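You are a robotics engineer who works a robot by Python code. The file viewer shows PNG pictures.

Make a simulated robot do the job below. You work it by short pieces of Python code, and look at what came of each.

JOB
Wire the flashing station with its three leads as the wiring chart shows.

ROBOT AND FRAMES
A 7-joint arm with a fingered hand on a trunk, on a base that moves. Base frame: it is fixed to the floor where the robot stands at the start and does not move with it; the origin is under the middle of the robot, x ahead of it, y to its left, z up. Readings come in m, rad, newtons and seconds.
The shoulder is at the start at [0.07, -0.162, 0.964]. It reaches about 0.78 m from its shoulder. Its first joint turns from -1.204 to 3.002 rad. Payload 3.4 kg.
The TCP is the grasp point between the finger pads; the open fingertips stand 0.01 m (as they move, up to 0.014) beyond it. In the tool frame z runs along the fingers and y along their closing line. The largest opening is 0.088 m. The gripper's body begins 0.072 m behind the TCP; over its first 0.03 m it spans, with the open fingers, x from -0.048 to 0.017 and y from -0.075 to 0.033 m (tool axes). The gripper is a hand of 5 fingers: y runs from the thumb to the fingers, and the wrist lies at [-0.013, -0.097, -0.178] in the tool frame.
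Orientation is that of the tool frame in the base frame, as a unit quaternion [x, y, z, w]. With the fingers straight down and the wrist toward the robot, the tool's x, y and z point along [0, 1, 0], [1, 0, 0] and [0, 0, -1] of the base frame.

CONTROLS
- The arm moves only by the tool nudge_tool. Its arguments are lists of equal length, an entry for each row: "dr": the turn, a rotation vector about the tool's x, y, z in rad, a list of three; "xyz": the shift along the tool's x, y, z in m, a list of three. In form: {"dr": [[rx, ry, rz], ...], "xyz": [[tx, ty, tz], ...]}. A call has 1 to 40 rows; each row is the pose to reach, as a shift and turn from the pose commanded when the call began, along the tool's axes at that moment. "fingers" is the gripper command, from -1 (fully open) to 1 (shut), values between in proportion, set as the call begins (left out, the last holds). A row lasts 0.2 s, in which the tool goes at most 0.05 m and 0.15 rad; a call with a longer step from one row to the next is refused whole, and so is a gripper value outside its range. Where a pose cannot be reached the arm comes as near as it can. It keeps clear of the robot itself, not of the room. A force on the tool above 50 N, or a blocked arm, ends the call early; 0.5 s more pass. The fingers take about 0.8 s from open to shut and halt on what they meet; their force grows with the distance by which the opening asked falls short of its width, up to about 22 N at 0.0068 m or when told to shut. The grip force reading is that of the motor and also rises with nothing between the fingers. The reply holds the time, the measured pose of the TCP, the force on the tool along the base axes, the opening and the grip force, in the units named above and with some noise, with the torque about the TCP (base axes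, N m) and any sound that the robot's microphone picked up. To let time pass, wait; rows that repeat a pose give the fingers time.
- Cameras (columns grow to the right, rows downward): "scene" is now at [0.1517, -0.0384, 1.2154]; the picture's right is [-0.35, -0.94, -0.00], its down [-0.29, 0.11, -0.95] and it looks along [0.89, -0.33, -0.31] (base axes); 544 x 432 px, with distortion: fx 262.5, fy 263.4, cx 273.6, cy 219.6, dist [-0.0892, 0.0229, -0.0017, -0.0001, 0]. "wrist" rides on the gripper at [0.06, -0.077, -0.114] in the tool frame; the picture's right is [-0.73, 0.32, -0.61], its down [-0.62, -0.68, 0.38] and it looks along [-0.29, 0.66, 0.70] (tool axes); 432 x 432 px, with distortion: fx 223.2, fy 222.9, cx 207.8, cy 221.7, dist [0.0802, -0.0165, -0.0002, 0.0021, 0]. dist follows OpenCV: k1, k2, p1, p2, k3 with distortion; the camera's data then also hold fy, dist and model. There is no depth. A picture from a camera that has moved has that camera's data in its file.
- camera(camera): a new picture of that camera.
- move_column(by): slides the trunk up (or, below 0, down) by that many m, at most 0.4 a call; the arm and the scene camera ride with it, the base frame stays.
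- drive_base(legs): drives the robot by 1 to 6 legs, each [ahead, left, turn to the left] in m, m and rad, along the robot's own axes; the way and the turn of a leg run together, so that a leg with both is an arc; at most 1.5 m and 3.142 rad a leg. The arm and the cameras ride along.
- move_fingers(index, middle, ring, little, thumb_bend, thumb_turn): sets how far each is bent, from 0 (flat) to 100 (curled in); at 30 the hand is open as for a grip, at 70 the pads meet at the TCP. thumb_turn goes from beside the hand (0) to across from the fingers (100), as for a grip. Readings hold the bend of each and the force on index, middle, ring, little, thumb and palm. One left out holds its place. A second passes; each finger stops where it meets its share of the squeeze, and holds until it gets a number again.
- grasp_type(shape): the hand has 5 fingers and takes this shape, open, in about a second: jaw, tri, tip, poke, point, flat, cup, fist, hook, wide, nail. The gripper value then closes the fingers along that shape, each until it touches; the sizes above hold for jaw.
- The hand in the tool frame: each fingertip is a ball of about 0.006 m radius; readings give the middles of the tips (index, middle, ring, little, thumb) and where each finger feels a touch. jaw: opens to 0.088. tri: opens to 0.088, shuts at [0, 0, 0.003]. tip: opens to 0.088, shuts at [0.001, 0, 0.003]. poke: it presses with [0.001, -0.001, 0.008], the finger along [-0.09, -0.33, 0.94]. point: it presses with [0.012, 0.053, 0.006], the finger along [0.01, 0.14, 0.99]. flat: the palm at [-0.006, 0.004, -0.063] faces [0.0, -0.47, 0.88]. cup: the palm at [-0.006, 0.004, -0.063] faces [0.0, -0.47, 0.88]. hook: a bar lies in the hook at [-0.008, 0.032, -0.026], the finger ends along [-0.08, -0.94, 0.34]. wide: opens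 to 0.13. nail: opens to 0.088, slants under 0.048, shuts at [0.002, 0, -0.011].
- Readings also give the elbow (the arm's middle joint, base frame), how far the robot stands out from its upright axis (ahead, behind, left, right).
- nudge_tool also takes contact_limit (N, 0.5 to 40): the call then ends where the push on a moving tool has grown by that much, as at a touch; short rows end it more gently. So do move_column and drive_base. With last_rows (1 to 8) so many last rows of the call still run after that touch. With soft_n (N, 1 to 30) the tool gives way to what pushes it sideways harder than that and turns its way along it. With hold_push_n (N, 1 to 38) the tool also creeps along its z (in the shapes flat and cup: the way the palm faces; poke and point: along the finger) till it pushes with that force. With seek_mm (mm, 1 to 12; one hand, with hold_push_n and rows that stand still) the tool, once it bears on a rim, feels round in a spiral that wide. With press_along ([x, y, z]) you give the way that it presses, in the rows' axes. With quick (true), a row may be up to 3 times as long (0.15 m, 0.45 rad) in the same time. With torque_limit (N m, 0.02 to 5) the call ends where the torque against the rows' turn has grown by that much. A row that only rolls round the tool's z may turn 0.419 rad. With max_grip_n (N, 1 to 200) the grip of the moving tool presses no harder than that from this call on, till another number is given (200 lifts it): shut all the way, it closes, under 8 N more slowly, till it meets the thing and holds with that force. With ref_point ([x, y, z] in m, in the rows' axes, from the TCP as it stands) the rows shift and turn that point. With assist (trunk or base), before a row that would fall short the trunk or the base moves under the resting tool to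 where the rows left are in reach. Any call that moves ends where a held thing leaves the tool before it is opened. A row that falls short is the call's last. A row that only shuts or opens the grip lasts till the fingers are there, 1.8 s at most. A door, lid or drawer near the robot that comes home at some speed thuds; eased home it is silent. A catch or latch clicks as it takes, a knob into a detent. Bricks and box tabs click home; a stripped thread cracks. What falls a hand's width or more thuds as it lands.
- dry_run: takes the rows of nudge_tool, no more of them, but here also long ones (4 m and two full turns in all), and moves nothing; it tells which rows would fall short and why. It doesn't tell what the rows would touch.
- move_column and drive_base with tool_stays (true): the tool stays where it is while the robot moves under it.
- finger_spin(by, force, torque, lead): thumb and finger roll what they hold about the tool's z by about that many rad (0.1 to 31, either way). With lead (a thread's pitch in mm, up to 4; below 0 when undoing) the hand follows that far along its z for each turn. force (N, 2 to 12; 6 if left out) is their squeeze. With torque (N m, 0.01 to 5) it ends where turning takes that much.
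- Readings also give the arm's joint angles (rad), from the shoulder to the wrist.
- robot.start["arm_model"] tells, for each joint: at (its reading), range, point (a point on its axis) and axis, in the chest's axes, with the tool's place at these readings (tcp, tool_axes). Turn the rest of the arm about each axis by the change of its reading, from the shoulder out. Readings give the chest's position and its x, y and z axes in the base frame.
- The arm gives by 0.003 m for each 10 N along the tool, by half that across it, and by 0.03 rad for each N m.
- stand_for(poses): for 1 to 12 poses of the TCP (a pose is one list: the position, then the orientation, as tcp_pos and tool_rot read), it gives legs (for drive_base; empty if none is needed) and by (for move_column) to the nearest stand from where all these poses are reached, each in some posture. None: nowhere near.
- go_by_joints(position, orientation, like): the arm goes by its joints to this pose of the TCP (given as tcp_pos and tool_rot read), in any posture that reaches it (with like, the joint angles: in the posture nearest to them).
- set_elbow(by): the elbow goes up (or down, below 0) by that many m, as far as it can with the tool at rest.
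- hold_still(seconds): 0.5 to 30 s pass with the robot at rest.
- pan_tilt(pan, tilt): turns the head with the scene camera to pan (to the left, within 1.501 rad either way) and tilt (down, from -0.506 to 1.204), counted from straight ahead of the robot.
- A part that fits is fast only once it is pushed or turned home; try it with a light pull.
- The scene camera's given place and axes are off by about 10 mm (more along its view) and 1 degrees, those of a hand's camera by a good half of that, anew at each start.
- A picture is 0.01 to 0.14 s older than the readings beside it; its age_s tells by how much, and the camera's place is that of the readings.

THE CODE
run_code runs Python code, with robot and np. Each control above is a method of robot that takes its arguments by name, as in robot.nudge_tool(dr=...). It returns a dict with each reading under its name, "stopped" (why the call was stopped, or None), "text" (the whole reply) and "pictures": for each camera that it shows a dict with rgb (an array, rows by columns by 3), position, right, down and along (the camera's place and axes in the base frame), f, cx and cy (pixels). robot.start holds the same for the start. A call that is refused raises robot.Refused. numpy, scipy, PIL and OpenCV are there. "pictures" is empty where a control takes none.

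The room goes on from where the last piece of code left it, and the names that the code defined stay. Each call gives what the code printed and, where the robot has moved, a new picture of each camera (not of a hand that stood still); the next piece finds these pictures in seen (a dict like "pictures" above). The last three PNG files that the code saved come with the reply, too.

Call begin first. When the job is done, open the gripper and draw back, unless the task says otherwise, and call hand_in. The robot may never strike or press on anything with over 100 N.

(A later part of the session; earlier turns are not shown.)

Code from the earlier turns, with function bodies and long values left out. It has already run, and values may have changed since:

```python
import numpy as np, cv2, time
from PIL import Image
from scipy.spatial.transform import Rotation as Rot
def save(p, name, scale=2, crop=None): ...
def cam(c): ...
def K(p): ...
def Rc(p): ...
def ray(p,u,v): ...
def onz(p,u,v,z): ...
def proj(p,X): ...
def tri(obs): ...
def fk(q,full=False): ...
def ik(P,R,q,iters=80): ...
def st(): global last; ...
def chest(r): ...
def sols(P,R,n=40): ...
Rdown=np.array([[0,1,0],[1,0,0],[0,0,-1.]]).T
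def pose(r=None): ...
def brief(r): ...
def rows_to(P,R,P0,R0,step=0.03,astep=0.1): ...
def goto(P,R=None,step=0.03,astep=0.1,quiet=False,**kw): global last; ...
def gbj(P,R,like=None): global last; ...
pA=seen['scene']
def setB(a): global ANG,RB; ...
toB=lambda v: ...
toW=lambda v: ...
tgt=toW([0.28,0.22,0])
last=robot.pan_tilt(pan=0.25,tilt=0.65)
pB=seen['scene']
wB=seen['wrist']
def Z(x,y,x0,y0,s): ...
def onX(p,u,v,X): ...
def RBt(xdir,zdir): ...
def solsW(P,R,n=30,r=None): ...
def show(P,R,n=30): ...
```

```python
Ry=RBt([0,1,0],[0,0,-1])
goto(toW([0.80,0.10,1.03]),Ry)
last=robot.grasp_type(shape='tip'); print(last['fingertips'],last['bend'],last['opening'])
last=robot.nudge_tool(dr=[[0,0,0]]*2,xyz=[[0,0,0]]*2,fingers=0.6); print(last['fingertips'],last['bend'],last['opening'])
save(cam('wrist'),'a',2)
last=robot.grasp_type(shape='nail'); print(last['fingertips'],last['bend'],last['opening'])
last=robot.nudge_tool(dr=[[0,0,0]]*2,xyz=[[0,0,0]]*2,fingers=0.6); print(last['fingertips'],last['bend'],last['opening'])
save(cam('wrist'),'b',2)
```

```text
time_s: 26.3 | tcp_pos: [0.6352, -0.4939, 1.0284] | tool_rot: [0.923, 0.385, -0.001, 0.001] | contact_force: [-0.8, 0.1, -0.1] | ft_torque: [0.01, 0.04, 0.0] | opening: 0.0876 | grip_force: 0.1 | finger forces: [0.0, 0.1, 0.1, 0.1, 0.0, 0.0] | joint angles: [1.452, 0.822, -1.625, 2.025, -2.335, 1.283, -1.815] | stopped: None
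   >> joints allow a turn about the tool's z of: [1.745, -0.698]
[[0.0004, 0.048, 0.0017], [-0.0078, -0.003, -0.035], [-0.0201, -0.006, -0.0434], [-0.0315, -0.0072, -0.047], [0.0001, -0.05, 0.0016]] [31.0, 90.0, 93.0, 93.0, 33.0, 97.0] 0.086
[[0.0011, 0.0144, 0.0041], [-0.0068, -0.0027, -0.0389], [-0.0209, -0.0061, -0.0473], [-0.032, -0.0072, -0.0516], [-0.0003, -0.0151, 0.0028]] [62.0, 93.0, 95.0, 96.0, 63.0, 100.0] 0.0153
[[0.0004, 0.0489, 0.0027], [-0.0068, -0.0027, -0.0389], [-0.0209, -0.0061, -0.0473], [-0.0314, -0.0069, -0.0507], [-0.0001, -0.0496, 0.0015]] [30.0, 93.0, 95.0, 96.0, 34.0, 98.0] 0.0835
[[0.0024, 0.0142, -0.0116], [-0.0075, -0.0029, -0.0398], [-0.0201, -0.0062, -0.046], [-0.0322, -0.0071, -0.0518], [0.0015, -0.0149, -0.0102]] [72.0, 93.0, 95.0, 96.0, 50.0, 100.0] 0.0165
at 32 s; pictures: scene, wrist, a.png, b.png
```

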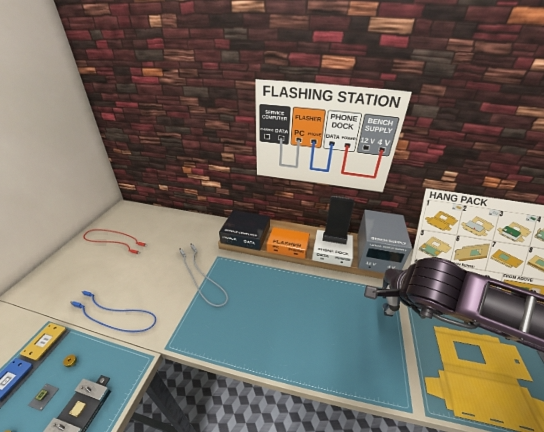

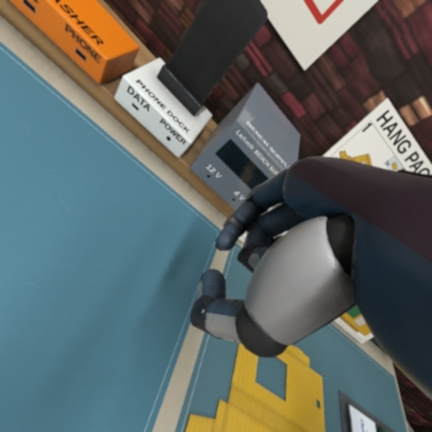

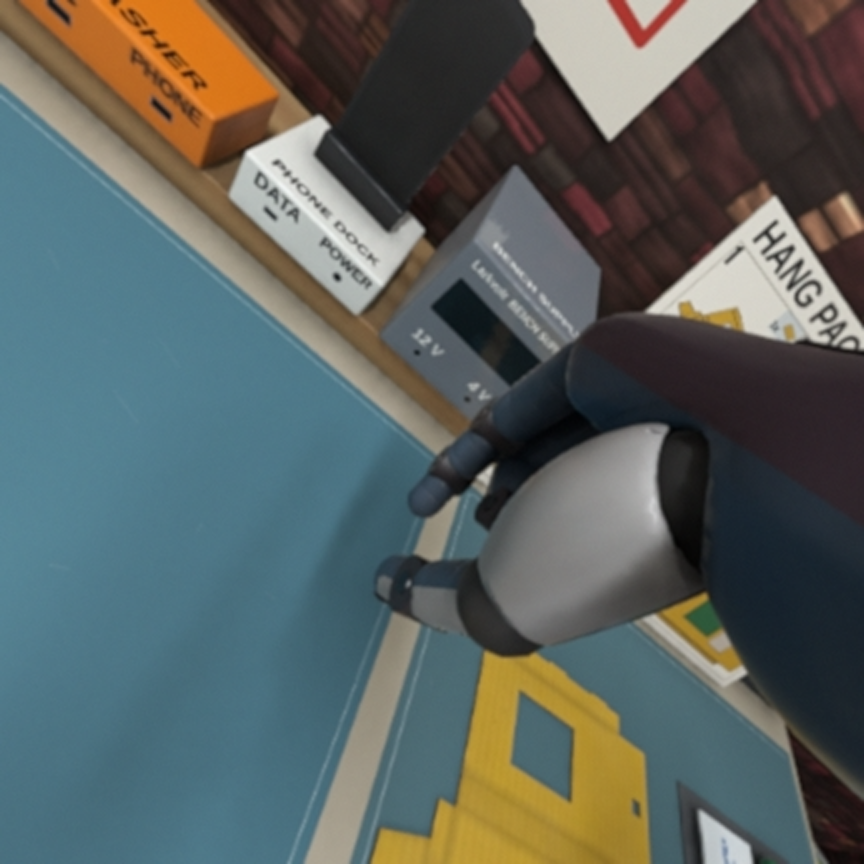

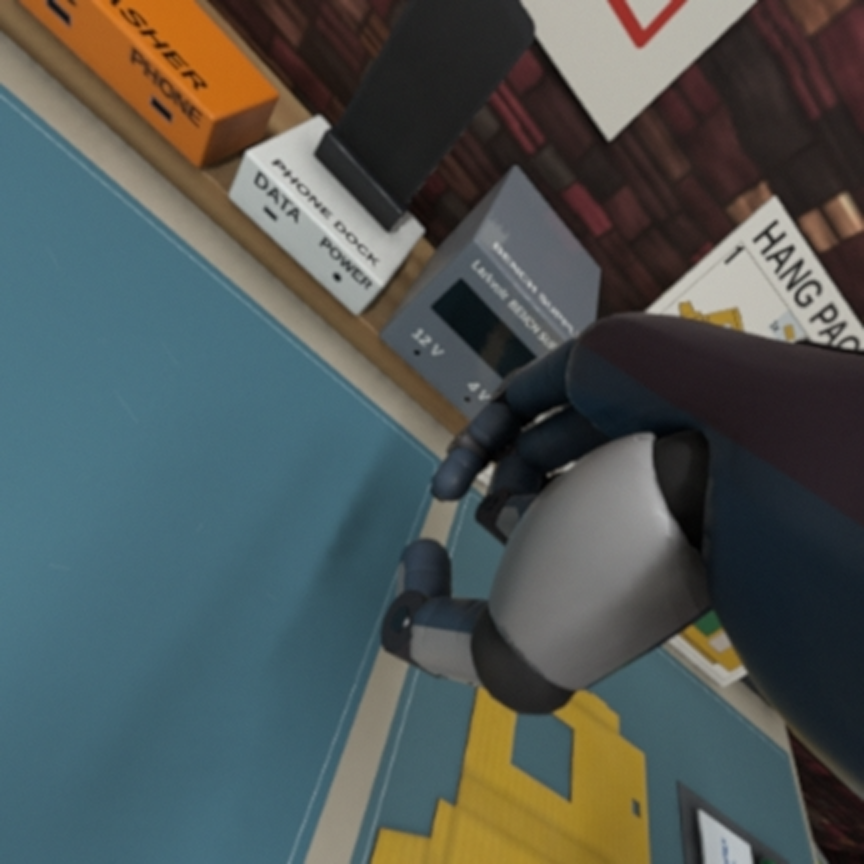

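```python
last=robot.grasp_type(shape='tip')
last=robot.nudge_tool(dr=[[0,0,0]]*2,xyz=[[0,0,0]]*2,fingers=0.6)
SH=[]
def snap(tag='',c='wrist'):
    global last
    r=robot.camera(camera=c); p=r['pictures'][c]; p['r']={k:v for k,v in r.items() if k not in('pictures',)}; p['tag']=tag; p['c']=c
    if 'tcp_pos' in r: last=r
    SH.append(p); p['i']=len(SH)-1
    return p
for i in range(5):
    p=snap('noise'); P,R=pose()
    print(P,p['position'],R.T@(p['position']-P),Rot.from_matrix(R.T@Rc(p)).as_rotvec(),p['along'])
print(p['r'].keys())
```

```text
[ 0.6355 -0.4937  1.0284] [ 0.6221 -0.3981  1.142 ] [ 0.0582 -0.0767 -0.1138] [-0.6837  0.8     2.3721] [ 0.2664 -0.6693 -0.6936]
[ 0.6355 -0.4937  1.0284] [ 0.6221 -0.3981  1.142 ] [ 0.0582 -0.0767 -0.1138] [-0.6837  0.8     2.3721] [ 0.2664 -0.6693 -0.6936]
[ 0.6355 -0.4937  1.0284] [ 0.6221 -0.3981  1.142 ] [ 0.0582 -0.0767 -0.1138] [-0.6837  0.8     2.3721] [ 0.2664 -0.6693 -0.6936]
[ 0.6355 -0.4937  1.0284] [ 0.6221 -0.3981  1.142 ] [ 0.0582 -0.0767 -0.1138] [-0.6837  0.8     2.3721] [ 0.2664 -0.6693 -0.6936]
[ 0.6355 -0.4937  1.0284] [ 0.6221 -0.3981  1.142 ] [ 0.0582 -0.0767 -0.1138] [-0.6837  0.8     2.3721] [ 0.2664 -0.6693 -0.6936]
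dict_keys(['stopped', 'text', 'taken'])
at 35 s; pictures: scene, wrist
```

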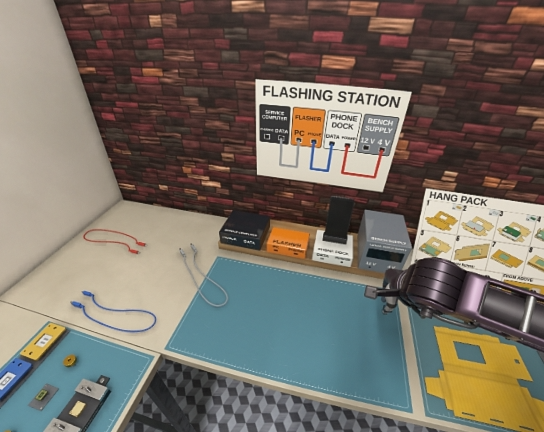

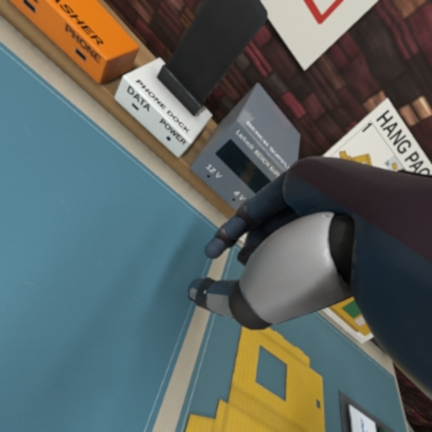

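```python
SH=[]
def snap(tag='',c='wrist',hold=True):
    global last
    if hold: st()
    r=robot.camera(camera=c); p=r['pictures'][c]; p['r']={k:v for k,v in last.items() if k not in('pictures',)}; p['tag']=tag; p['c']=c
    SH.append(p); p['i']=len(SH)-1
    return p
for i in range(5):
    p=snap('noise'); P,R=pose()
    print(P,last['tool_rot'],p['position'],R.T@(p['position']-P),Rot.from_matrix(R.T@Rc(p)).as_rotvec(),p['along'],last['contact_force'])
print(last.keys())
```

```text
[ 0.6355 -0.4937  1.0284] [0.923, 0.385, -0.001, 0.001] [ 0.6221 -0.3981  1.142 ] [ 0.0582 -0.0767 -0.1138] [-0.6837  0.8     2.3721] [ 0.2664 -0.6693 -0.6936] [-0.1, -0.4, 0.2]
[ 0.6355 -0.4937  1.0284] [0.923, 0.385, -0.001, 0.001] [ 0.6221 -0.3981  1.142 ] [ 0.0582 -0.0767 -0.1138] [-0.6837  0.8001  2.372 ] [ 0.2665 -0.6693 -0.6936] [0.5, 0.2, 0.6]
[ 0.6355 -0.4937  1.0284] [0.923, 0.385, -0.001, 0.001] [ 0.6221 -0.3981  1.142 ] [ 0.0582 -0.0767 -0.1138] [-0.6837  0.8     2.3721] [ 0.2664 -0.6693 -0.6936] [0.1, 0.3, -0.2]
[ 0.6355 -0.4937  1.0284] [0.923, 0.385, -0.001, 0.001] [ 0.6221 -0.3981  1.142 ] [ 0.0582 -0.0767 -0.1138] [-0.6837  0.8001  2.372 ] [ 0.2665 -0.6693 -0.6936] [0.7, -0.2, 0.6]
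[ 0.6355 -0.4937  1.0284] [0.923, 0.385, -0.001, 0.001] [ 0.6221 -0.3981  1.142 ] [ 0.0582 -0.0767 -0.1138] [-0.6837  0.8001  2.372 ] [ 0.2665 -0.6693 -0.6936] [0.3, 0.2, 1.1]
dict_keys(['stopped', 'text', 'time_s', 'tcp_pos', 'tool_rot', 'contact_force', 'mean force', 'ft_torque', 'opening', 'grip_force', 'shape', 'bend', 'finger forces', 'fingertips', 'joint angles', 'elbow', 'trunk travel left (down, up)', 'robot x, y, heading', 'stands out', 'chest position', 'chest axes', 'head pan, tilt', 'pictures'])
at 37 s; pictures: scene, wrist
```

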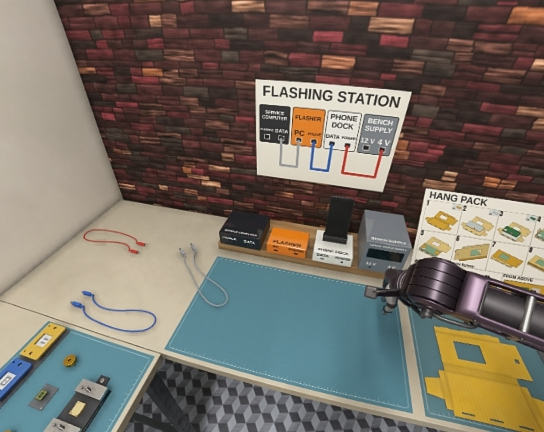

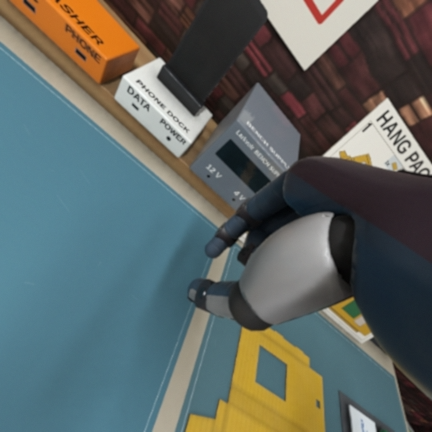

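```python
def rel(p):
    P,R=pose(p['r']); return R.T@(p['position']-P),Rot.from_matrix(R.T@Rc(p)).as_rotvec()
def upright(p,name,scale=2,aim=None,size=864,f=None):
    # re-render the picture as a level, undistorted view
    o=np.array(p['position']); z=np.array(p['along']) if aim is None else np.array(aim)-o
    z=z/np.linalg.norm(z); x=np.cross(z,[0,0,1.]); x/=np.linalg.norm(x); y=np.cross(z,x)
    f=f or p['f']*scale
    W,H=(size,size) if np.isscalar(size) else size
    q=dict(position=o,right=x,down=y,along=z,f=f,fy=f,cx=W/2,cy=H/2,dist=np.zeros(5))
    Rr=Rc(q).T@Rc(p)
    m1,m2=cv2.initUndistortRectifyMap(K(p),np.array(p['dist'],float),Rr,K(q),(W,H),cv2.CV_32FC1)
    q['rgb']=cv2.remap(np.asarray(p['rgb']).astype(np.uint8),m1,m2,cv2.INTER_CUBIC)
    if name: Image.fromarray(q['rgb']).save(name+'.png')
    return q
Rt=RBt([0,1,0],[np.sin(0.25),0,-np.cos(0.25)])
goto(toW([0.88,0.05,0.95]),Rt)
p=snap('port'); print(rel(p)); upright(p,'a',3,toW([1.01,0.12,0.91]),(1000,600))
goto(toW([0.91,0.15,0.93]),Rt)
p=snap('port'); print(rel(p)); upright(p,'b',3,toW([1.01,0.22,0.91]),(1000,600))
goto(toW([0.91,0.29,0.93]),Rt)
p=snap('port'); print(rel(p)); upright(p,'c',3,toW([1.01,0.36,0.91]),(1000,600))
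```

```text
time_s: 39.0 | tcp_pos: [0.6597, -0.5884, 0.9494] | tool_rot: [0.917, 0.378, 0.049, 0.114] | contact_force: [0.3, 0.2, 0.4] | ft_torque: [-0.02, 0.01, -0.01] | opening: 0.0174 | grip_force: 0.0 | finger forces: [0.0, 0.1, 0.0, 0.1, 0.0, 0.0] | joint angles: [1.222, 0.812, -1.644, 1.682, -2.787, 0.89, -1.744] | stopped: None
   >> joints allow a turn about the tool's z of: [2.269, -0.873]
(array([ 0.0574, -0.0781, -0.1129]), array([-0.6882,  0.7972,  2.3746]))
time_s: 41.3 | tcp_pos: [0.7471, -0.5382, 0.9314] | tool_rot: [0.917, 0.38, 0.047, 0.117] | contact_force: [0.6, -0.1, 0.0] | ft_torque: [0.04, -0.01, -0.02] | opening: 0.0174 | grip_force: 0.1 | finger forces: [0.1, 0.0, 0.0, 0.0, 0.0, 0.1] | joint angles: [1.194, 0.504, -1.63, 1.475, -2.82, 0.983, -1.702] | stopped: None
   >> joints allow a turn about the tool's z of: [1.745, -0.873]
(array([ 0.0589, -0.0767, -0.1122]), array([-0.6853,  0.7958,  2.3782]))
time_s: 43.5 | tcp_pos: [0.8518, -0.4388, 0.9305] | tool_rot: [0.917, 0.379, 0.047, 0.113] | contact_force: [0.5, -0.3, -0.4] | ft_torque: [-0.03, -0.01, 0.03] | opening: 0.0174 | grip_force: 0.1 | finger forces: [0.0, 0.0, 0.0, 0.0, 0.1, 0.1] | joint angles: [1.239, 0.089, -1.703, 1.182, -2.761, 1.08, -1.616] | stopped: None
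   >> joints allow a turn about the tool's z of: [0.873, -0.873]
(array([ 0.058 , -0.0775, -0.1136]), array([-0.686 ,  0.7961,  2.3771]))
at 44 s; pictures: scene, wrist, a.png, b.png, c.png
```

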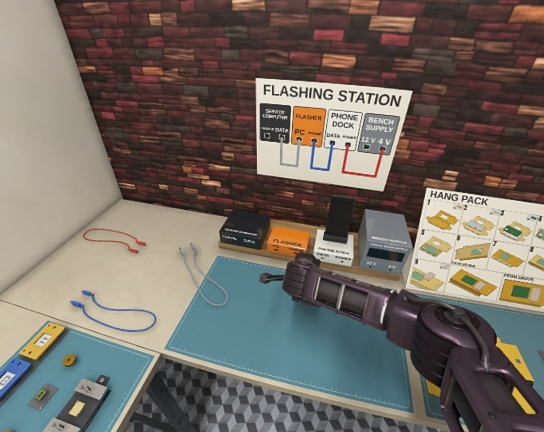

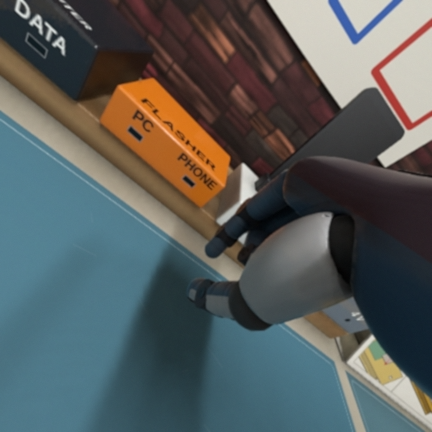

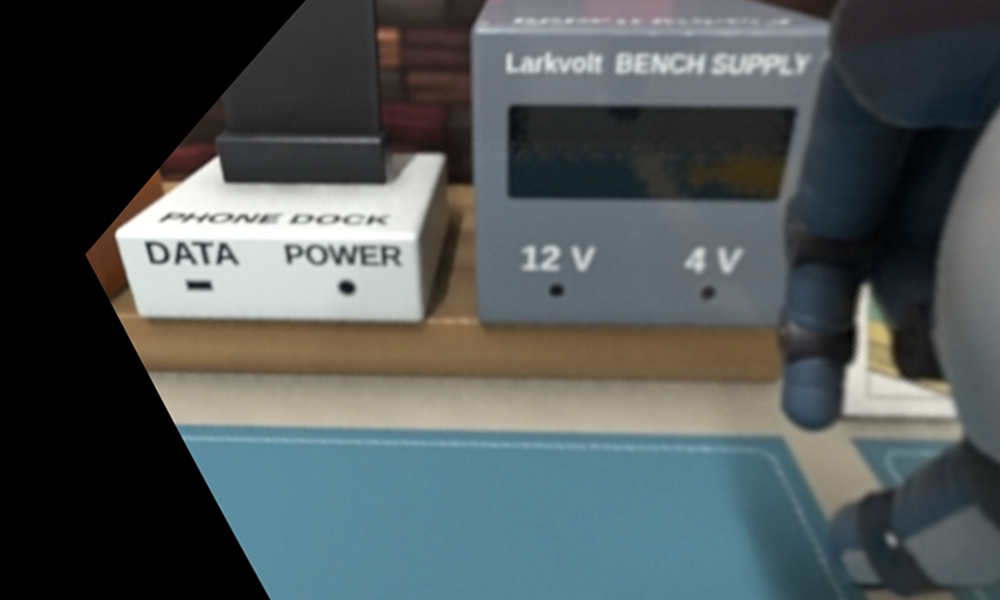

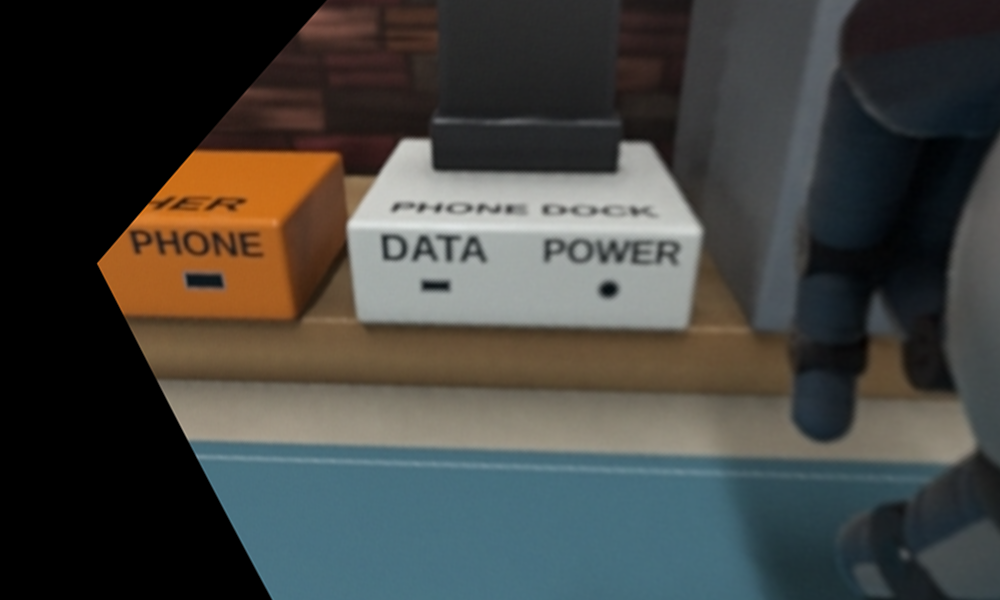

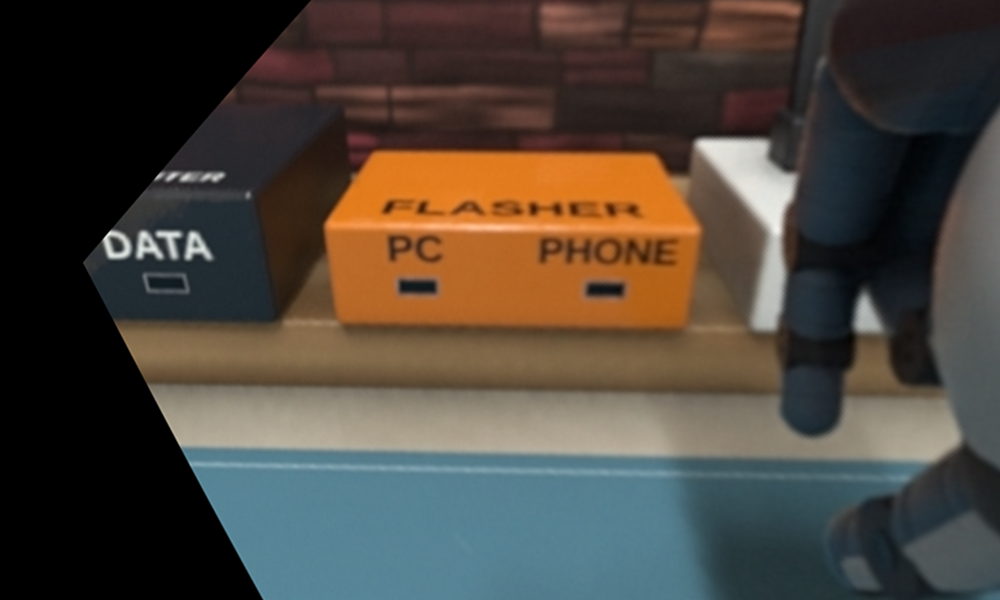

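```python
def Rypr(yaw,pitch=0,roll=0):
    # yaw: direction of tool x in the bench frame (deg; 0 = to the wall); pitch: fingers lean toward +x ; roll: fingers lean toward +y of the tool
    y=np.radians(yaw)
    R=RBt([np.cos(y),np.sin(y),0],[0,0,-1])
    return R@Rot.from_euler('y',pitch,degrees=True).as_matrix()@Rot.from_euler('x',-roll,degrees=True).as_matrix()
print(toB(Rypr(0,30)[:,2]),toB(Rypr(90,0,20)[:,2]))
def dry(P,R,P0=None,R0=None):
    if P0 is None: P0,R0=pose()
    dr,xyz=rows_to(P,R,P0,R0,0.05,0.15)
    return robot.dry_run(dr=dr,xyz=xyz)['text']
plan=[([0.88,0.22,0.95],(90,0,0)),([0.86,0.18,0.96],(120,0,10)),([0.86,0.12,0.97],(130,20,10)),([0.86,0.16,0.98],(90,-20,20)),([0.86,0.2,0.98],(60,25,10)),([0.88,0.18,0.97],(35,35,0))]
for P,a in plan:
    t=dry(toW(P),Rypr(*a)); print(P,a,t[:300])
```

```text
[ 0.5    0.    -0.866] [ 0.342   0.     -0.9397]
[0.88, 0.22, 0.95] (90, 0, 0) every row is in reach
fingertips at the last pose, as now bent (base frame): [[0.786, -0.475, 0.947], [0.769, -0.468, 0.989], [0.757, -0.476, 0.996], [0.749, -0.482, 1.002], [0.765, -0.454, 0.948]]
[0.86, 0.18, 0.96] (120, 0, 10) every row is in reach
fingertips at the last pose, as now bent (base frame): [[0.747, -0.483, 0.959], [0.722, -0.483, 0.998], [0.715, -0.496, 1.004], [0.71, -0.505, 1.01], [0.72, -0.475, 0.955]]
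[0.86, 0.12, 0.97] (130, 20, 10) every row is in reach
fingertips at the last pose, as now bent (base frame): [[0.705, -0.523, 0.969], [0.68, -0.54, 1.003], [0.674, -0.555, 1.004], [0.671, -0.566, 1.006], [0.677, -0.519, 0.966]]
[0.86, 0.16, 0.98] (90, -20, 20) every row is in reach
fingertips at the last pose, as now bent (base frame): [[0.73, -0.503, 0.982], [0.712, -0.478, 1.016], [0.7, -0.482, 1.026], [0.693, -0.485, 1.034], [0.708, -0.486, 0.973]]
[0.86, 0.2, 0.98] (60, 25, 10) every row is in reach
fingertips at the last pose, as now bent (base frame): [[0.752, -0.479, 0.979], [0.724, -0.461, 1.011], [0.708, -0.461, 1.011], [0.696, -0.462, 1.012], [0.746, -0.451, 0.976]]
[0.88, 0.18, 0.97] (35, 35, 0) every row is in reach
fingertips at the last pose, as now bent (base frame): [[0.747, -0.507, 0.967], [0.721, -0.485, 0.998], [0.706, -0.48, 0.995], [0.695, -0.477, 0.995], [0.751, -0.479, 0.968]]
at 44 s; pictures: scene, wrist
```

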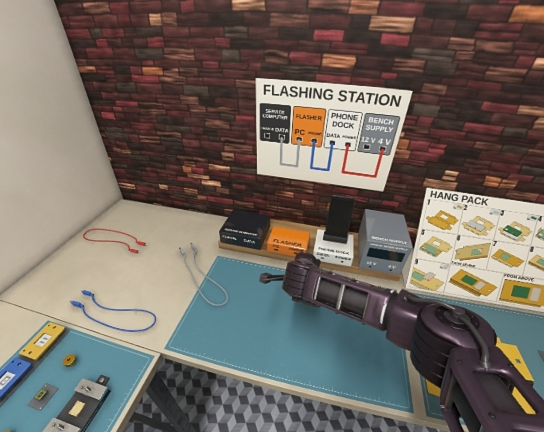

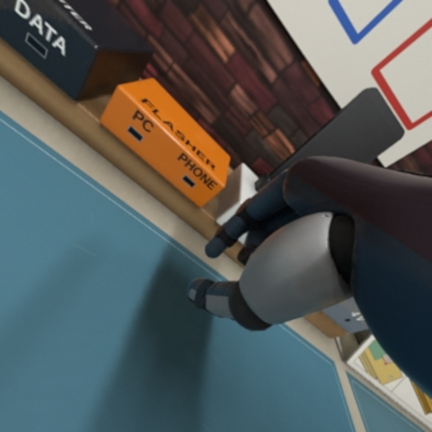

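```python
def sheet(ps,name,cols=3,scale=1):
    ims=[np.asarray(p['rgb'] if isinstance(p,dict) else p).astype(np.uint8) for p in ps]
    h=max(i.shape[0] for i in ims); w=max(i.shape[1] for i in ims)
    rows=(len(ims)+cols-1)//cols
    S=np.zeros((rows*h,cols*w,3),np.uint8)
    for k,i in enumerate(ims): S[k//cols*h:k//cols*h+i.shape[0],k%cols*w:k%cols*w+i.shape[1]]=i
    save(S,name,scale)
ps=[]
for P,a in plan:
    goto(toW(P),Rypr(*a)); p=snap('cal'); ps.append(p); print(rel(p))
sheet(ps,'a')
```

```text
time_s: 45.6 | tcp_pos: [0.7745, -0.4652, 0.9491] | tool_rot: [0.923, 0.385, 0.001, 0.001] | contact_force: [-0.6, -0.4, 0.3] | ft_torque: [-0.02, -0.04, 0.01] | opening: 0.0174 | grip_force: 0.2 | finger forces: [0.0, 0.1, 0.0, 0.0, 0.0, 0.0] | joint angles: [1.323, 0.337, -1.658, 1.433, -2.423, 1.145, -1.813] | stopped: None
   >> joints allow a turn about the tool's z of: [1.222, -0.698]
(array([ 0.0577, -0.075 , -0.1138]), array([-0.6834,  0.7953,  2.3775]))
time_s: 47.9 | tcp_pos: [0.7366, -0.4816, 0.9611] | tool_rot: [0.791, 0.606, 0.052, 0.067] | contact_force: [-0.6, 0.1, -0.1] | ft_torque: [-0.06, 0.0, 0.04] | opening: 0.0174 | grip_force: 0.1 | finger forces: [0.0, 0.0, 0.1, 0.0, 0.0, 0.1] | joint angles: [1.349, 0.634, -1.738, 1.653, -2.442, 0.663, -2.201] | stopped: None
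   >> joints allow a turn about the tool's z of: [2.443, -0.349]
(array([ 0.0577, -0.0789, -0.1122]), array([-0.6885,  0.7946,  2.3754]))
time_s: 51.0 | tcp_pos: [0.6936, -0.523, 0.9709] | tool_rot: [0.733, 0.652, 0.186, -0.054] | contact_force: [-0.5, 0.4, -0.1] | ft_torque: [-0.01, 0.04, -0.03] | opening: 0.0174 | grip_force: 0.1 | finger forces: [0.0, 0.0, 0.0, 0.1, 0.0, 0.0] | joint angles: [1.777, 0.548, -2.562, 1.368, -2.571, -0.361, -1.532] | stopped: None
   >> joints allow a turn about the tool's z of: [0.349, -0.873]
(array([ 0.0585, -0.0787, -0.1127]), array([-0.6891,  0.7948,  2.377 ]))
time_s: 54.1 | tcp_pos: [0.7199, -0.4933, 0.9802] | tool_rot: [0.885, 0.397, -0.091, 0.225] | contact_force: [-0.8, -0.3, -0.5] | ft_torque: [-0.03, -0.05, 0.02] | opening: 0.0174 | grip_force: 0.0 | finger forces: [0.1, 0.0, 0.0, 0.0, 0.0, 0.0] | joint angles: [1.637, 0.312, -2.22, 1.775, -2.71, 1.351, -1.374] | stopped: None
   >> joints allow a turn about the tool's z of: [0.524, -1.047]
(array([ 0.0577, -0.0764, -0.1098]), array([-0.6884,  0.7961,  2.3735]))
time_s: 56.9 | tcp_pos: [0.7513, -0.4675, 0.9788] | tool_rot: [0.968, 0.108, 0.22, 0.056] | contact_force: [0.4, -0.4, -0.2] | ft_torque: [0.02, 0.01, 0.01] | opening: 0.0174 | grip_force: 0.1 | finger forces: [0.0, 0.0, 0.1, 0.0, 0.0, 0.1] | joint angles: [1.536, 0.367, -2.066, 1.742, -2.663, 1.274, -0.614] | stopped: None
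   >> joints allow a turn about the tool's z of: [6.283, -0.349]
(array([ 0.0577, -0.0768, -0.1146]), array([-0.6884,  0.7946,  2.3744]))
time_s: 58.8 | tcp_pos: [0.7479, -0.4963, 0.9697] | tool_rot: [0.95, -0.086, 0.299, 0.027] | contact_force: [0.4, 0.0, -0.2] | ft_torque: [-0.01, -0.04, 0.0] | opening: 0.0174 | grip_force: 0.0 | finger forces: [0.1, 0.1, 0.0, 0.1, 0.0, 0.0] | joint angles: [1.557, 0.323, -2.135, 1.649, -2.545, 1.279, -0.213] | stopped: None
   >> joints allow a turn about the tool's z of: [6.283, -0.349]
(array([ 0.0595, -0.0758, -0.1135]), array([-0.6878,  0.7981,  2.3752]))
at 59 s; pictures: scene, wrist, a.png
```

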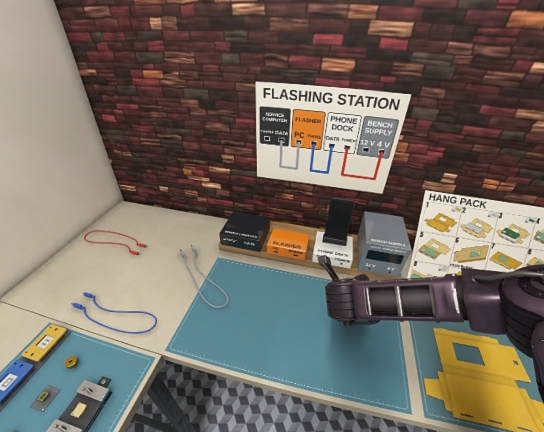

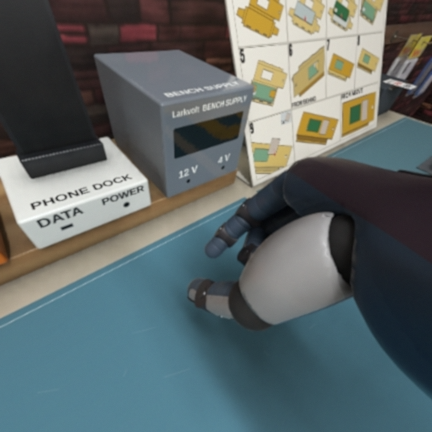

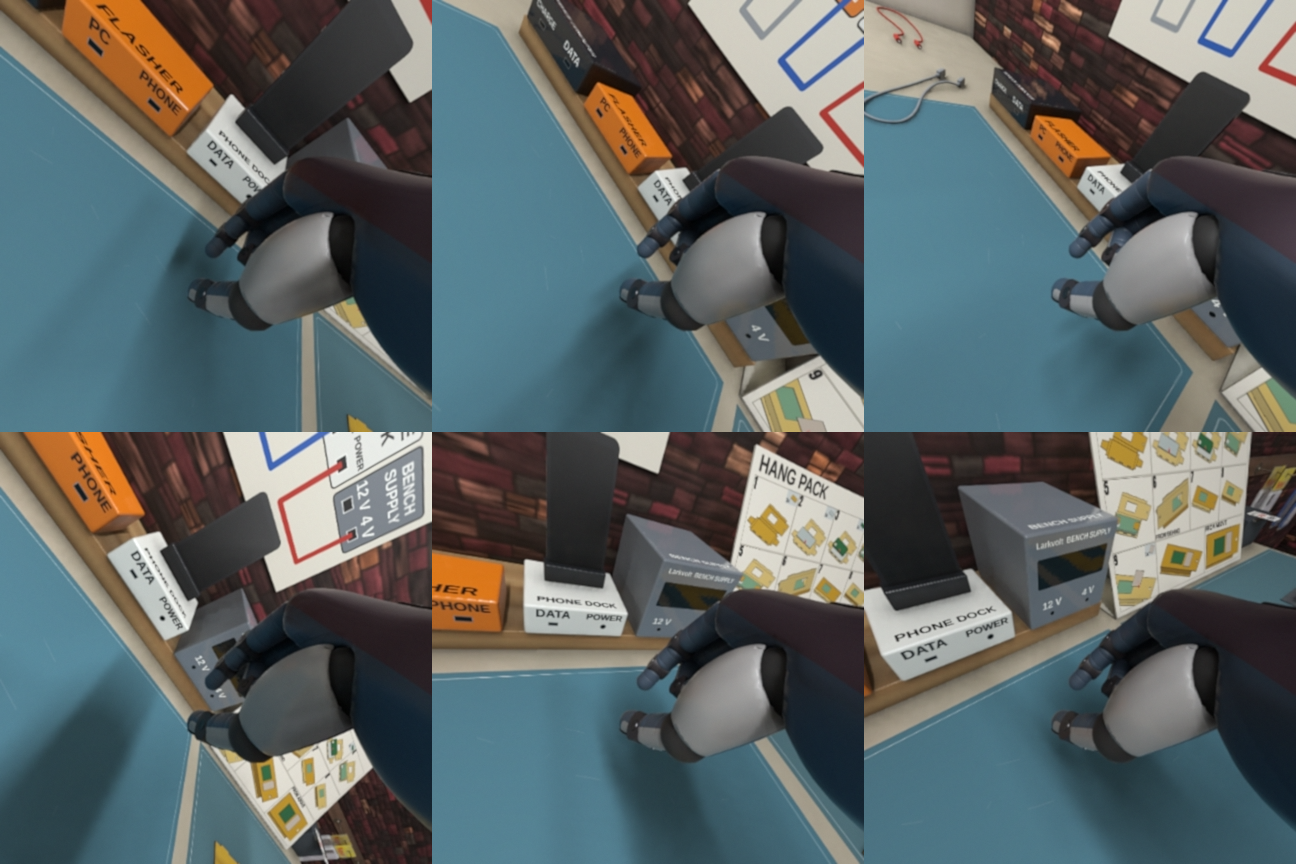

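```python
def ortho(p,O,ex,ey,W,H,res):
    # O: bench-frame point of top-left pixel ; ex,ey bench directions
    g=np.array(O)[None,None,:]+np.arange(W)[None,:,None]*res*np.array(ex,float)+np.arange(H)[:,None,None]*res*np.array(ey,float)
    X=toW(g.reshape(-1,3)); Xc=(X-p['position'])@Rc(p)
    z=np.maximum(Xc[:,2],1e-3); x=Xc[:,0]/z; y=Xc[:,1]/z; r2=x*x+y*y
    k1,k2,p1,p2,k3=p['dist']; rad=1+k1*r2+k2*r2*r2
    xd=x*rad+2*p1*x*y+p2*(r2+2*x*x); yd=y*rad+p1*(r2+2*y*y)+2*p2*x*y
    u=p['f']*xd+p['cx']; v=p['fy']*yd+p['cy']; bad=(Xc[:,2]<0.01)|(r2>2.6); u[bad]=-10
    return cv2.remap(np.asarray(p['rgb']).astype(np.uint8),u.reshape(H,W).astype(np.float32),v.reshape(H,W).astype(np.float32),cv2.INTER_CUBIC)
cal=[SH[0]]+SH[5:]
sheet([ortho(p,[1.015,0.58,0.95],[0,-1,0],[0,0,-1],1160,140,0.0005) for p in cal],'a',1)
print(len(cal))
```

```text
10
at 59 s; pictures: a.png
```

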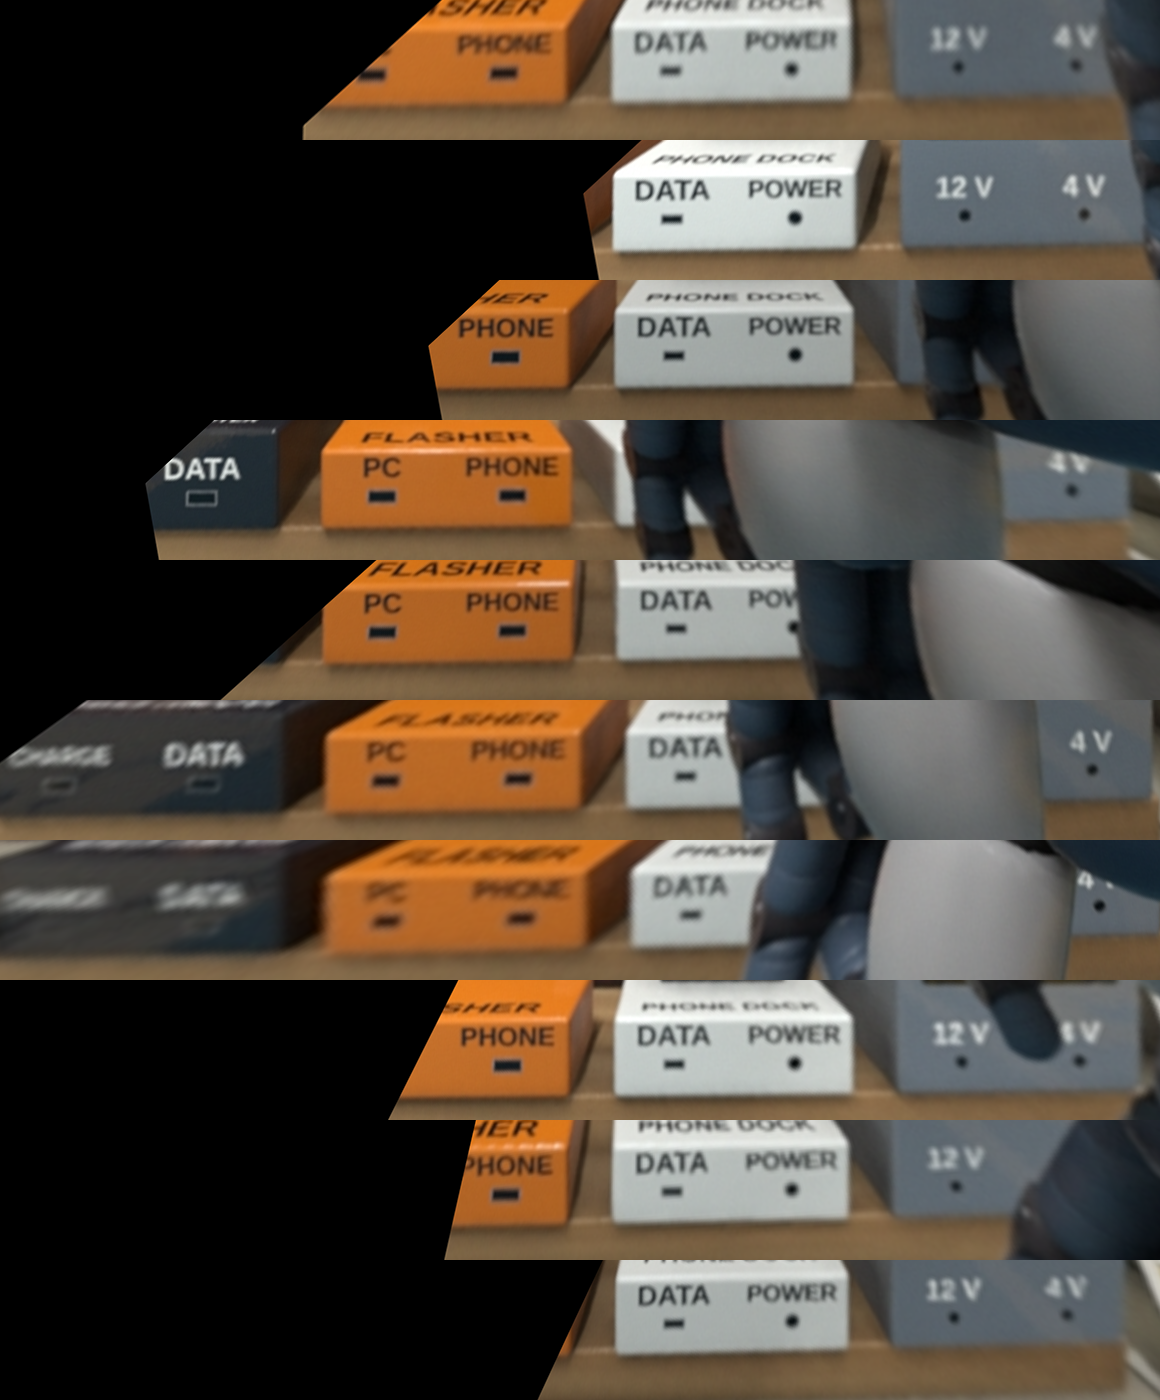

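```python
from scipy.optimize import least_squares
g={0:dict(ph=(504,73),dd=(671,71),dp=(791,69),v12=(958,67),v4=(1076,65)),
1:dict(dd=(671,219),dp=(795,217),v12=(965,215),v4=(1084,214)),
2:dict(ph=(505,357),dd=(674,355),dp=(795,354)),
3:dict(cd=(201,498),pc=(382,496),ph=(512,495),v4=(1072,490)),
4:dict(pc=(382,632),ph=(512,631),dd=(676,628)),
5:dict(cd=(204,783),pc=(386,780),ph=(518,778),dd=(685,776),v4=(1092,770)),
6:dict(pc=(387,921),ph=(521,918),dd=(691,915),v4=(1099,905)),
7:dict(ph=(507,1065),dd=(674,1064),dp=(795,1063),v12=(961,1061),v4=(1080,1061)),
8:dict(ph=(506,1194),dd=(672,1191),dp=(792,1189),v12=(956,1186)),
9:dict(dd=(674,1323),dp=(792,1321),v12=(954,1317),v4=(1070,1316))}
OBS=[]
for k,d in g.items():
    p=cal[k]; im=ortho(p,[1.015,0.58,0.95],[0,-1,0],[0,0,-1],1160,140,0.0005).astype(float)
    for n,(x,y) in d.items():
        y-=140*k; x=float(x); y=float(y)
        if n!='cd':
            for it in range(3):
                hw=20 if n in('pc','ph','dd') else 11; hh=11
                xi,yi=int(round(x)),int(round(y))
                w=im[yi-hh:yi+hh+1,xi-hw:xi+hw+1,0]
                bg=np.median(np.r_[w[0],w[-1],w[:,0],w[:,-1]]); lo=w.min()
                m=np.clip((bg-w)/(bg-lo)-0.3,0,None)
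                yy,xx=np.mgrid[-hh:hh+1,-hw:hw+1]; x=xi+(m*xx).sum()/m.sum(); y=yi+(m*yy).sum()/m.sum()
        uv=proj(p,toW([1.015,0.58-x*0.0005,0.95-y*0.0005]))
        OBS.append((p['i'],n,uv))
# wall features
XW=1.19
walls=[ortho(p,[XW,0.9,1.35],[0,-1,0],[0,0,-1],1100,480,0.001) for p in cal]
sheet(walls,'a',2,0.6)
def corr(p,h):
    q=dict(p); R=Rc(p); q['position']=np.array(p['position'])+R@h[:3]; R2=R@Rot.from_rotvec(h[3:6]).as_matrix()
    q['right'],q['down'],q['along']=R2.T; return q
def BA(OBS,h0=np.zeros(6),prior=True,conv=lambda p:p):
    names=sorted({o[1] for o in OBS},key=str); ix={n:i for i,n in enumerate(names)}
    X0=np.array([tri([(corr(conv(SH[i]),h0),*uv) for i,m,uv in OBS if m==n])[0] for n in names])
    by={}
    for i,n,uv in OBS: by.setdefault(i,[]).append((ix[n],uv))
    by={i:(conv(SH[i]),np.array([a for a,b in v]),np.array([b for a,b in v])) for i,v in by.items()}
    def res(x):
        h=x[:6]; X=x[6:].reshape(-1,3); out=[]
        for i,(p,idx,uv) in by.items(): out.append((np.atleast_2d(proj(corr(p,h),X[idx]))-uv).ravel())
        out.append(h[:3]/0.005*0.3); out.append(h[3:]/0.01*0.3)
        return np.concatenate(out)
    s=least_squares(res,np.r_[h0,X0.ravel()],loss='soft_l1',x_scale=0.001)
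    C=np.linalg.inv(s.jac.T@s.jac)*np.mean(s.fun**2)
    return s.x[:6],dict(zip(names,s.x[6:].reshape(-1,3))),s.fun,np.sqrt(np.diag(C))
h,XX,f,sd=BA(OBS)
print(h,sd[:6],np.sqrt(np.mean(f**2)))
for n,X in XX.items(): print(n,toB(X))
rr=np.array([np.r_[rel(p)[0],rel(p)[1]] for p in cal]); print(rr.mean(0),rr.std(0))
TC=rr.mean(0)[:3]; RTC=Rot.from_rotvec(rr.mean(0)[3:]).as_matrix()
def fromtcp(p):
    q=dict(p); P,R=pose(p['r']); q['position']=P+R@TC; q['right'],q['down'],q['along']=(R@RTC).T; return q
h2,XX2,f2,sd2=BA(OBS,conv=fromtcp); print(h2,np.sqrt(np.mean(f2**2)))
```

```text
[-0.0025  0.001   0.0124  0.0003  0.0135  0.008 ] [0.0008 0.0008 0.0006 0.0025 0.0024 0.0017] 0.5255742268557515
cd [1.0245 0.4734 0.9055]
dd [1.0231 0.237  0.907 ]
dp [1.0242 0.177  0.9068]
pc [1.023  0.3835 0.9063]
ph [1.0211 0.319  0.9079]
v12 [1.0252 0.0929 0.9068]
v4 [1.026  0.0326 0.9067]
[ 0.0581 -0.0771 -0.1129 -0.6869  0.7963  2.3755] [0.0006 0.0012 0.0013 0.002  0.0016 0.0018]
[-0.0029  0.0012  0.0106  0.0044  0.0088  0.0076] 0.45293952455300845
at 59 s; pictures: a.png
```

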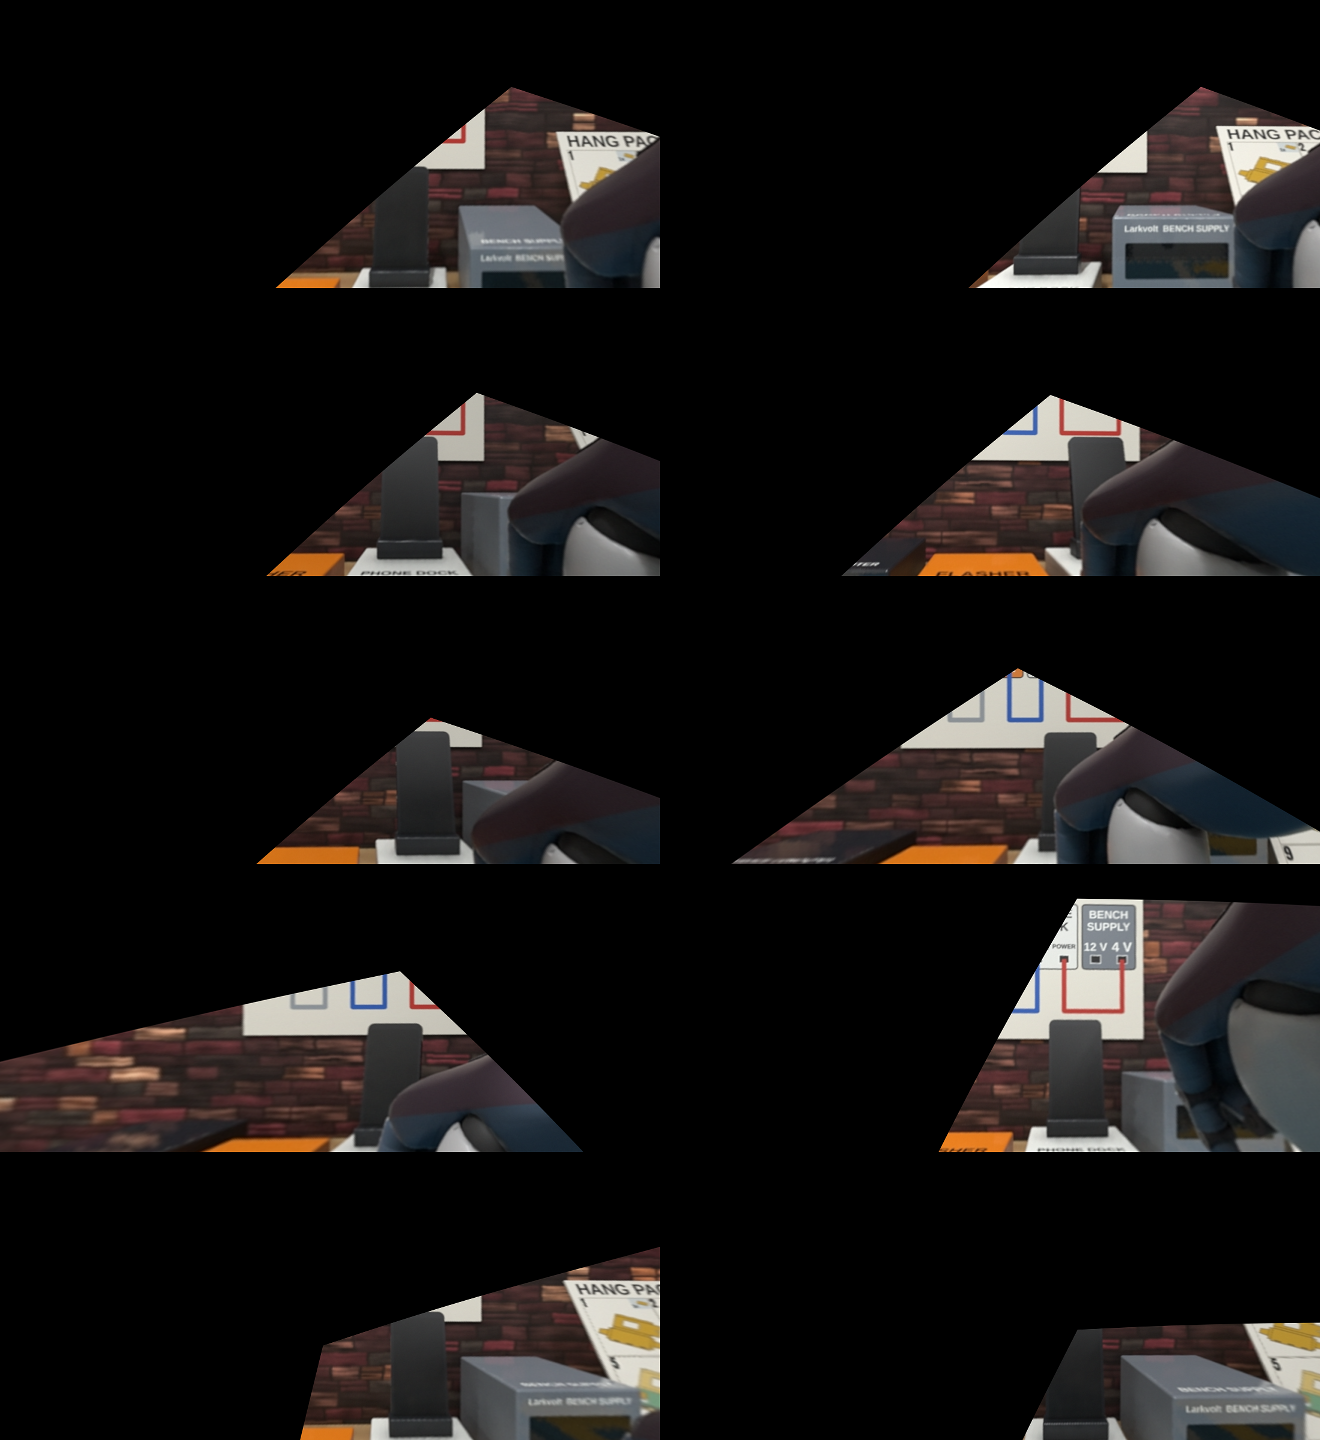

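```python
from scipy.sparse import lil_matrix
def wallmask(p,O,W,H,res):
    q=dict(p); m=np.full((432,432,3),255,np.uint8)
    cv2.fillPoly(m,[np.array([[200,250],[225,210],[280,160],[310,148],[432,168],[432,410],[345,320],[255,338],[180,305]])],(0,0,0))
    q['rgb']=m; return ortho(q,O,[0,-1,0],[0,0,-1],W,H,res)[:,:,0]>250
def planefeats(ps,O,W,H,res,tag,hw=14,sr=7,thr=0.9,maxn=60):
    ims=[cv2.cvtColor(ortho(p,O,[0,-1,0],[0,0,-1],W,H,res),cv2.COLOR_RGB2GRAY) for p in ps]
    ms=[cv2.erode(wallmask(p,O,W,H,res).astype(np.uint8),np.ones((2*(hw+sr)+1,)*2),borderValue=0) for p in ps]
    out=[];used=np.zeros((H,W),np.uint8)
    for a in np.argsort([-m.sum() for m in ms]):
        c=cv2.goodFeaturesToTrack(ims[a],maxn,0.02,20,mask=ms[a]*(1-used),blockSize=9)
        if c is None: continue
        for x,y in c[:,0].astype(int):
            T=ims[a][y-hw:y+hw+1,x-hw:x+hw+1]; tr=[(a,x,y)]
            for b in range(len(ps)):
                if b==a or not ms[b][y,x]: continue
                S=cv2.matchTemplate(ims[b][y-hw-sr:y+hw+sr+1,x-hw-sr:x+hw+sr+1],T,cv2.TM_CCOEFF_NORMED)
                j,i=np.unravel_index(S.argmax(),S.shape)
                if S[j,i]<thr or min(i,j)==0 or max(i,j)==2*sr: continue
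                gx=(S[j,i+1]-S[j,i-1])/2; gy=(S[j+1,i]-S[j-1,i])/2
                Hh=np.array([[S[j,i+1]+S[j,i-1]-2*S[j,i],(S[j+1,i+1]+S[j-1,i-1]-S[j+1,i-1]-S[j-1,i+1])/4],[0,S[j+1,i]+S[j-1,i]-2*S[j,i]]]);Hh[1,0]=Hh[0,1]
                if np.linalg.eigvalsh(Hh).max()>-0.008: continue
                d=-np.linalg.solve(Hh,[gx,gy])
                tr.append((b,x+i-sr+d[0],y+j-sr+d[1]))
            if len(tr)>=3:
                cv2.circle(used,(int(x),int(y)),15,1,-1)
                for b,xx,yy in tr: out.append((ps[b]['i'],f'{tag}{x}_{y}',proj(ps[b],toW([O[0],O[1]-xx*res,O[2]-yy*res]))))
    return out
pc=[corr(p,h) for p in cal]
for XW in (1.18,1.19,1.2,1.21):
    OW=planefeats(pc,[XW,0.9,1.35],1100,480,0.001,'w'); print(XW,len(OW))
OF=planefeats(pc,[1.024,0.58,0.96],1160,160,0.0005,'f',maxn=20); print(len(OF))
```

```text
code20:11: RuntimeWarning: overflow encountered in scalar negative
  for a in np.argsort([-m.sum() for m in ms]):
1.18 28
1.19 49
1.2 63
1.21 72
282
at 59 s; pictures: none, as the robot has not moved
```

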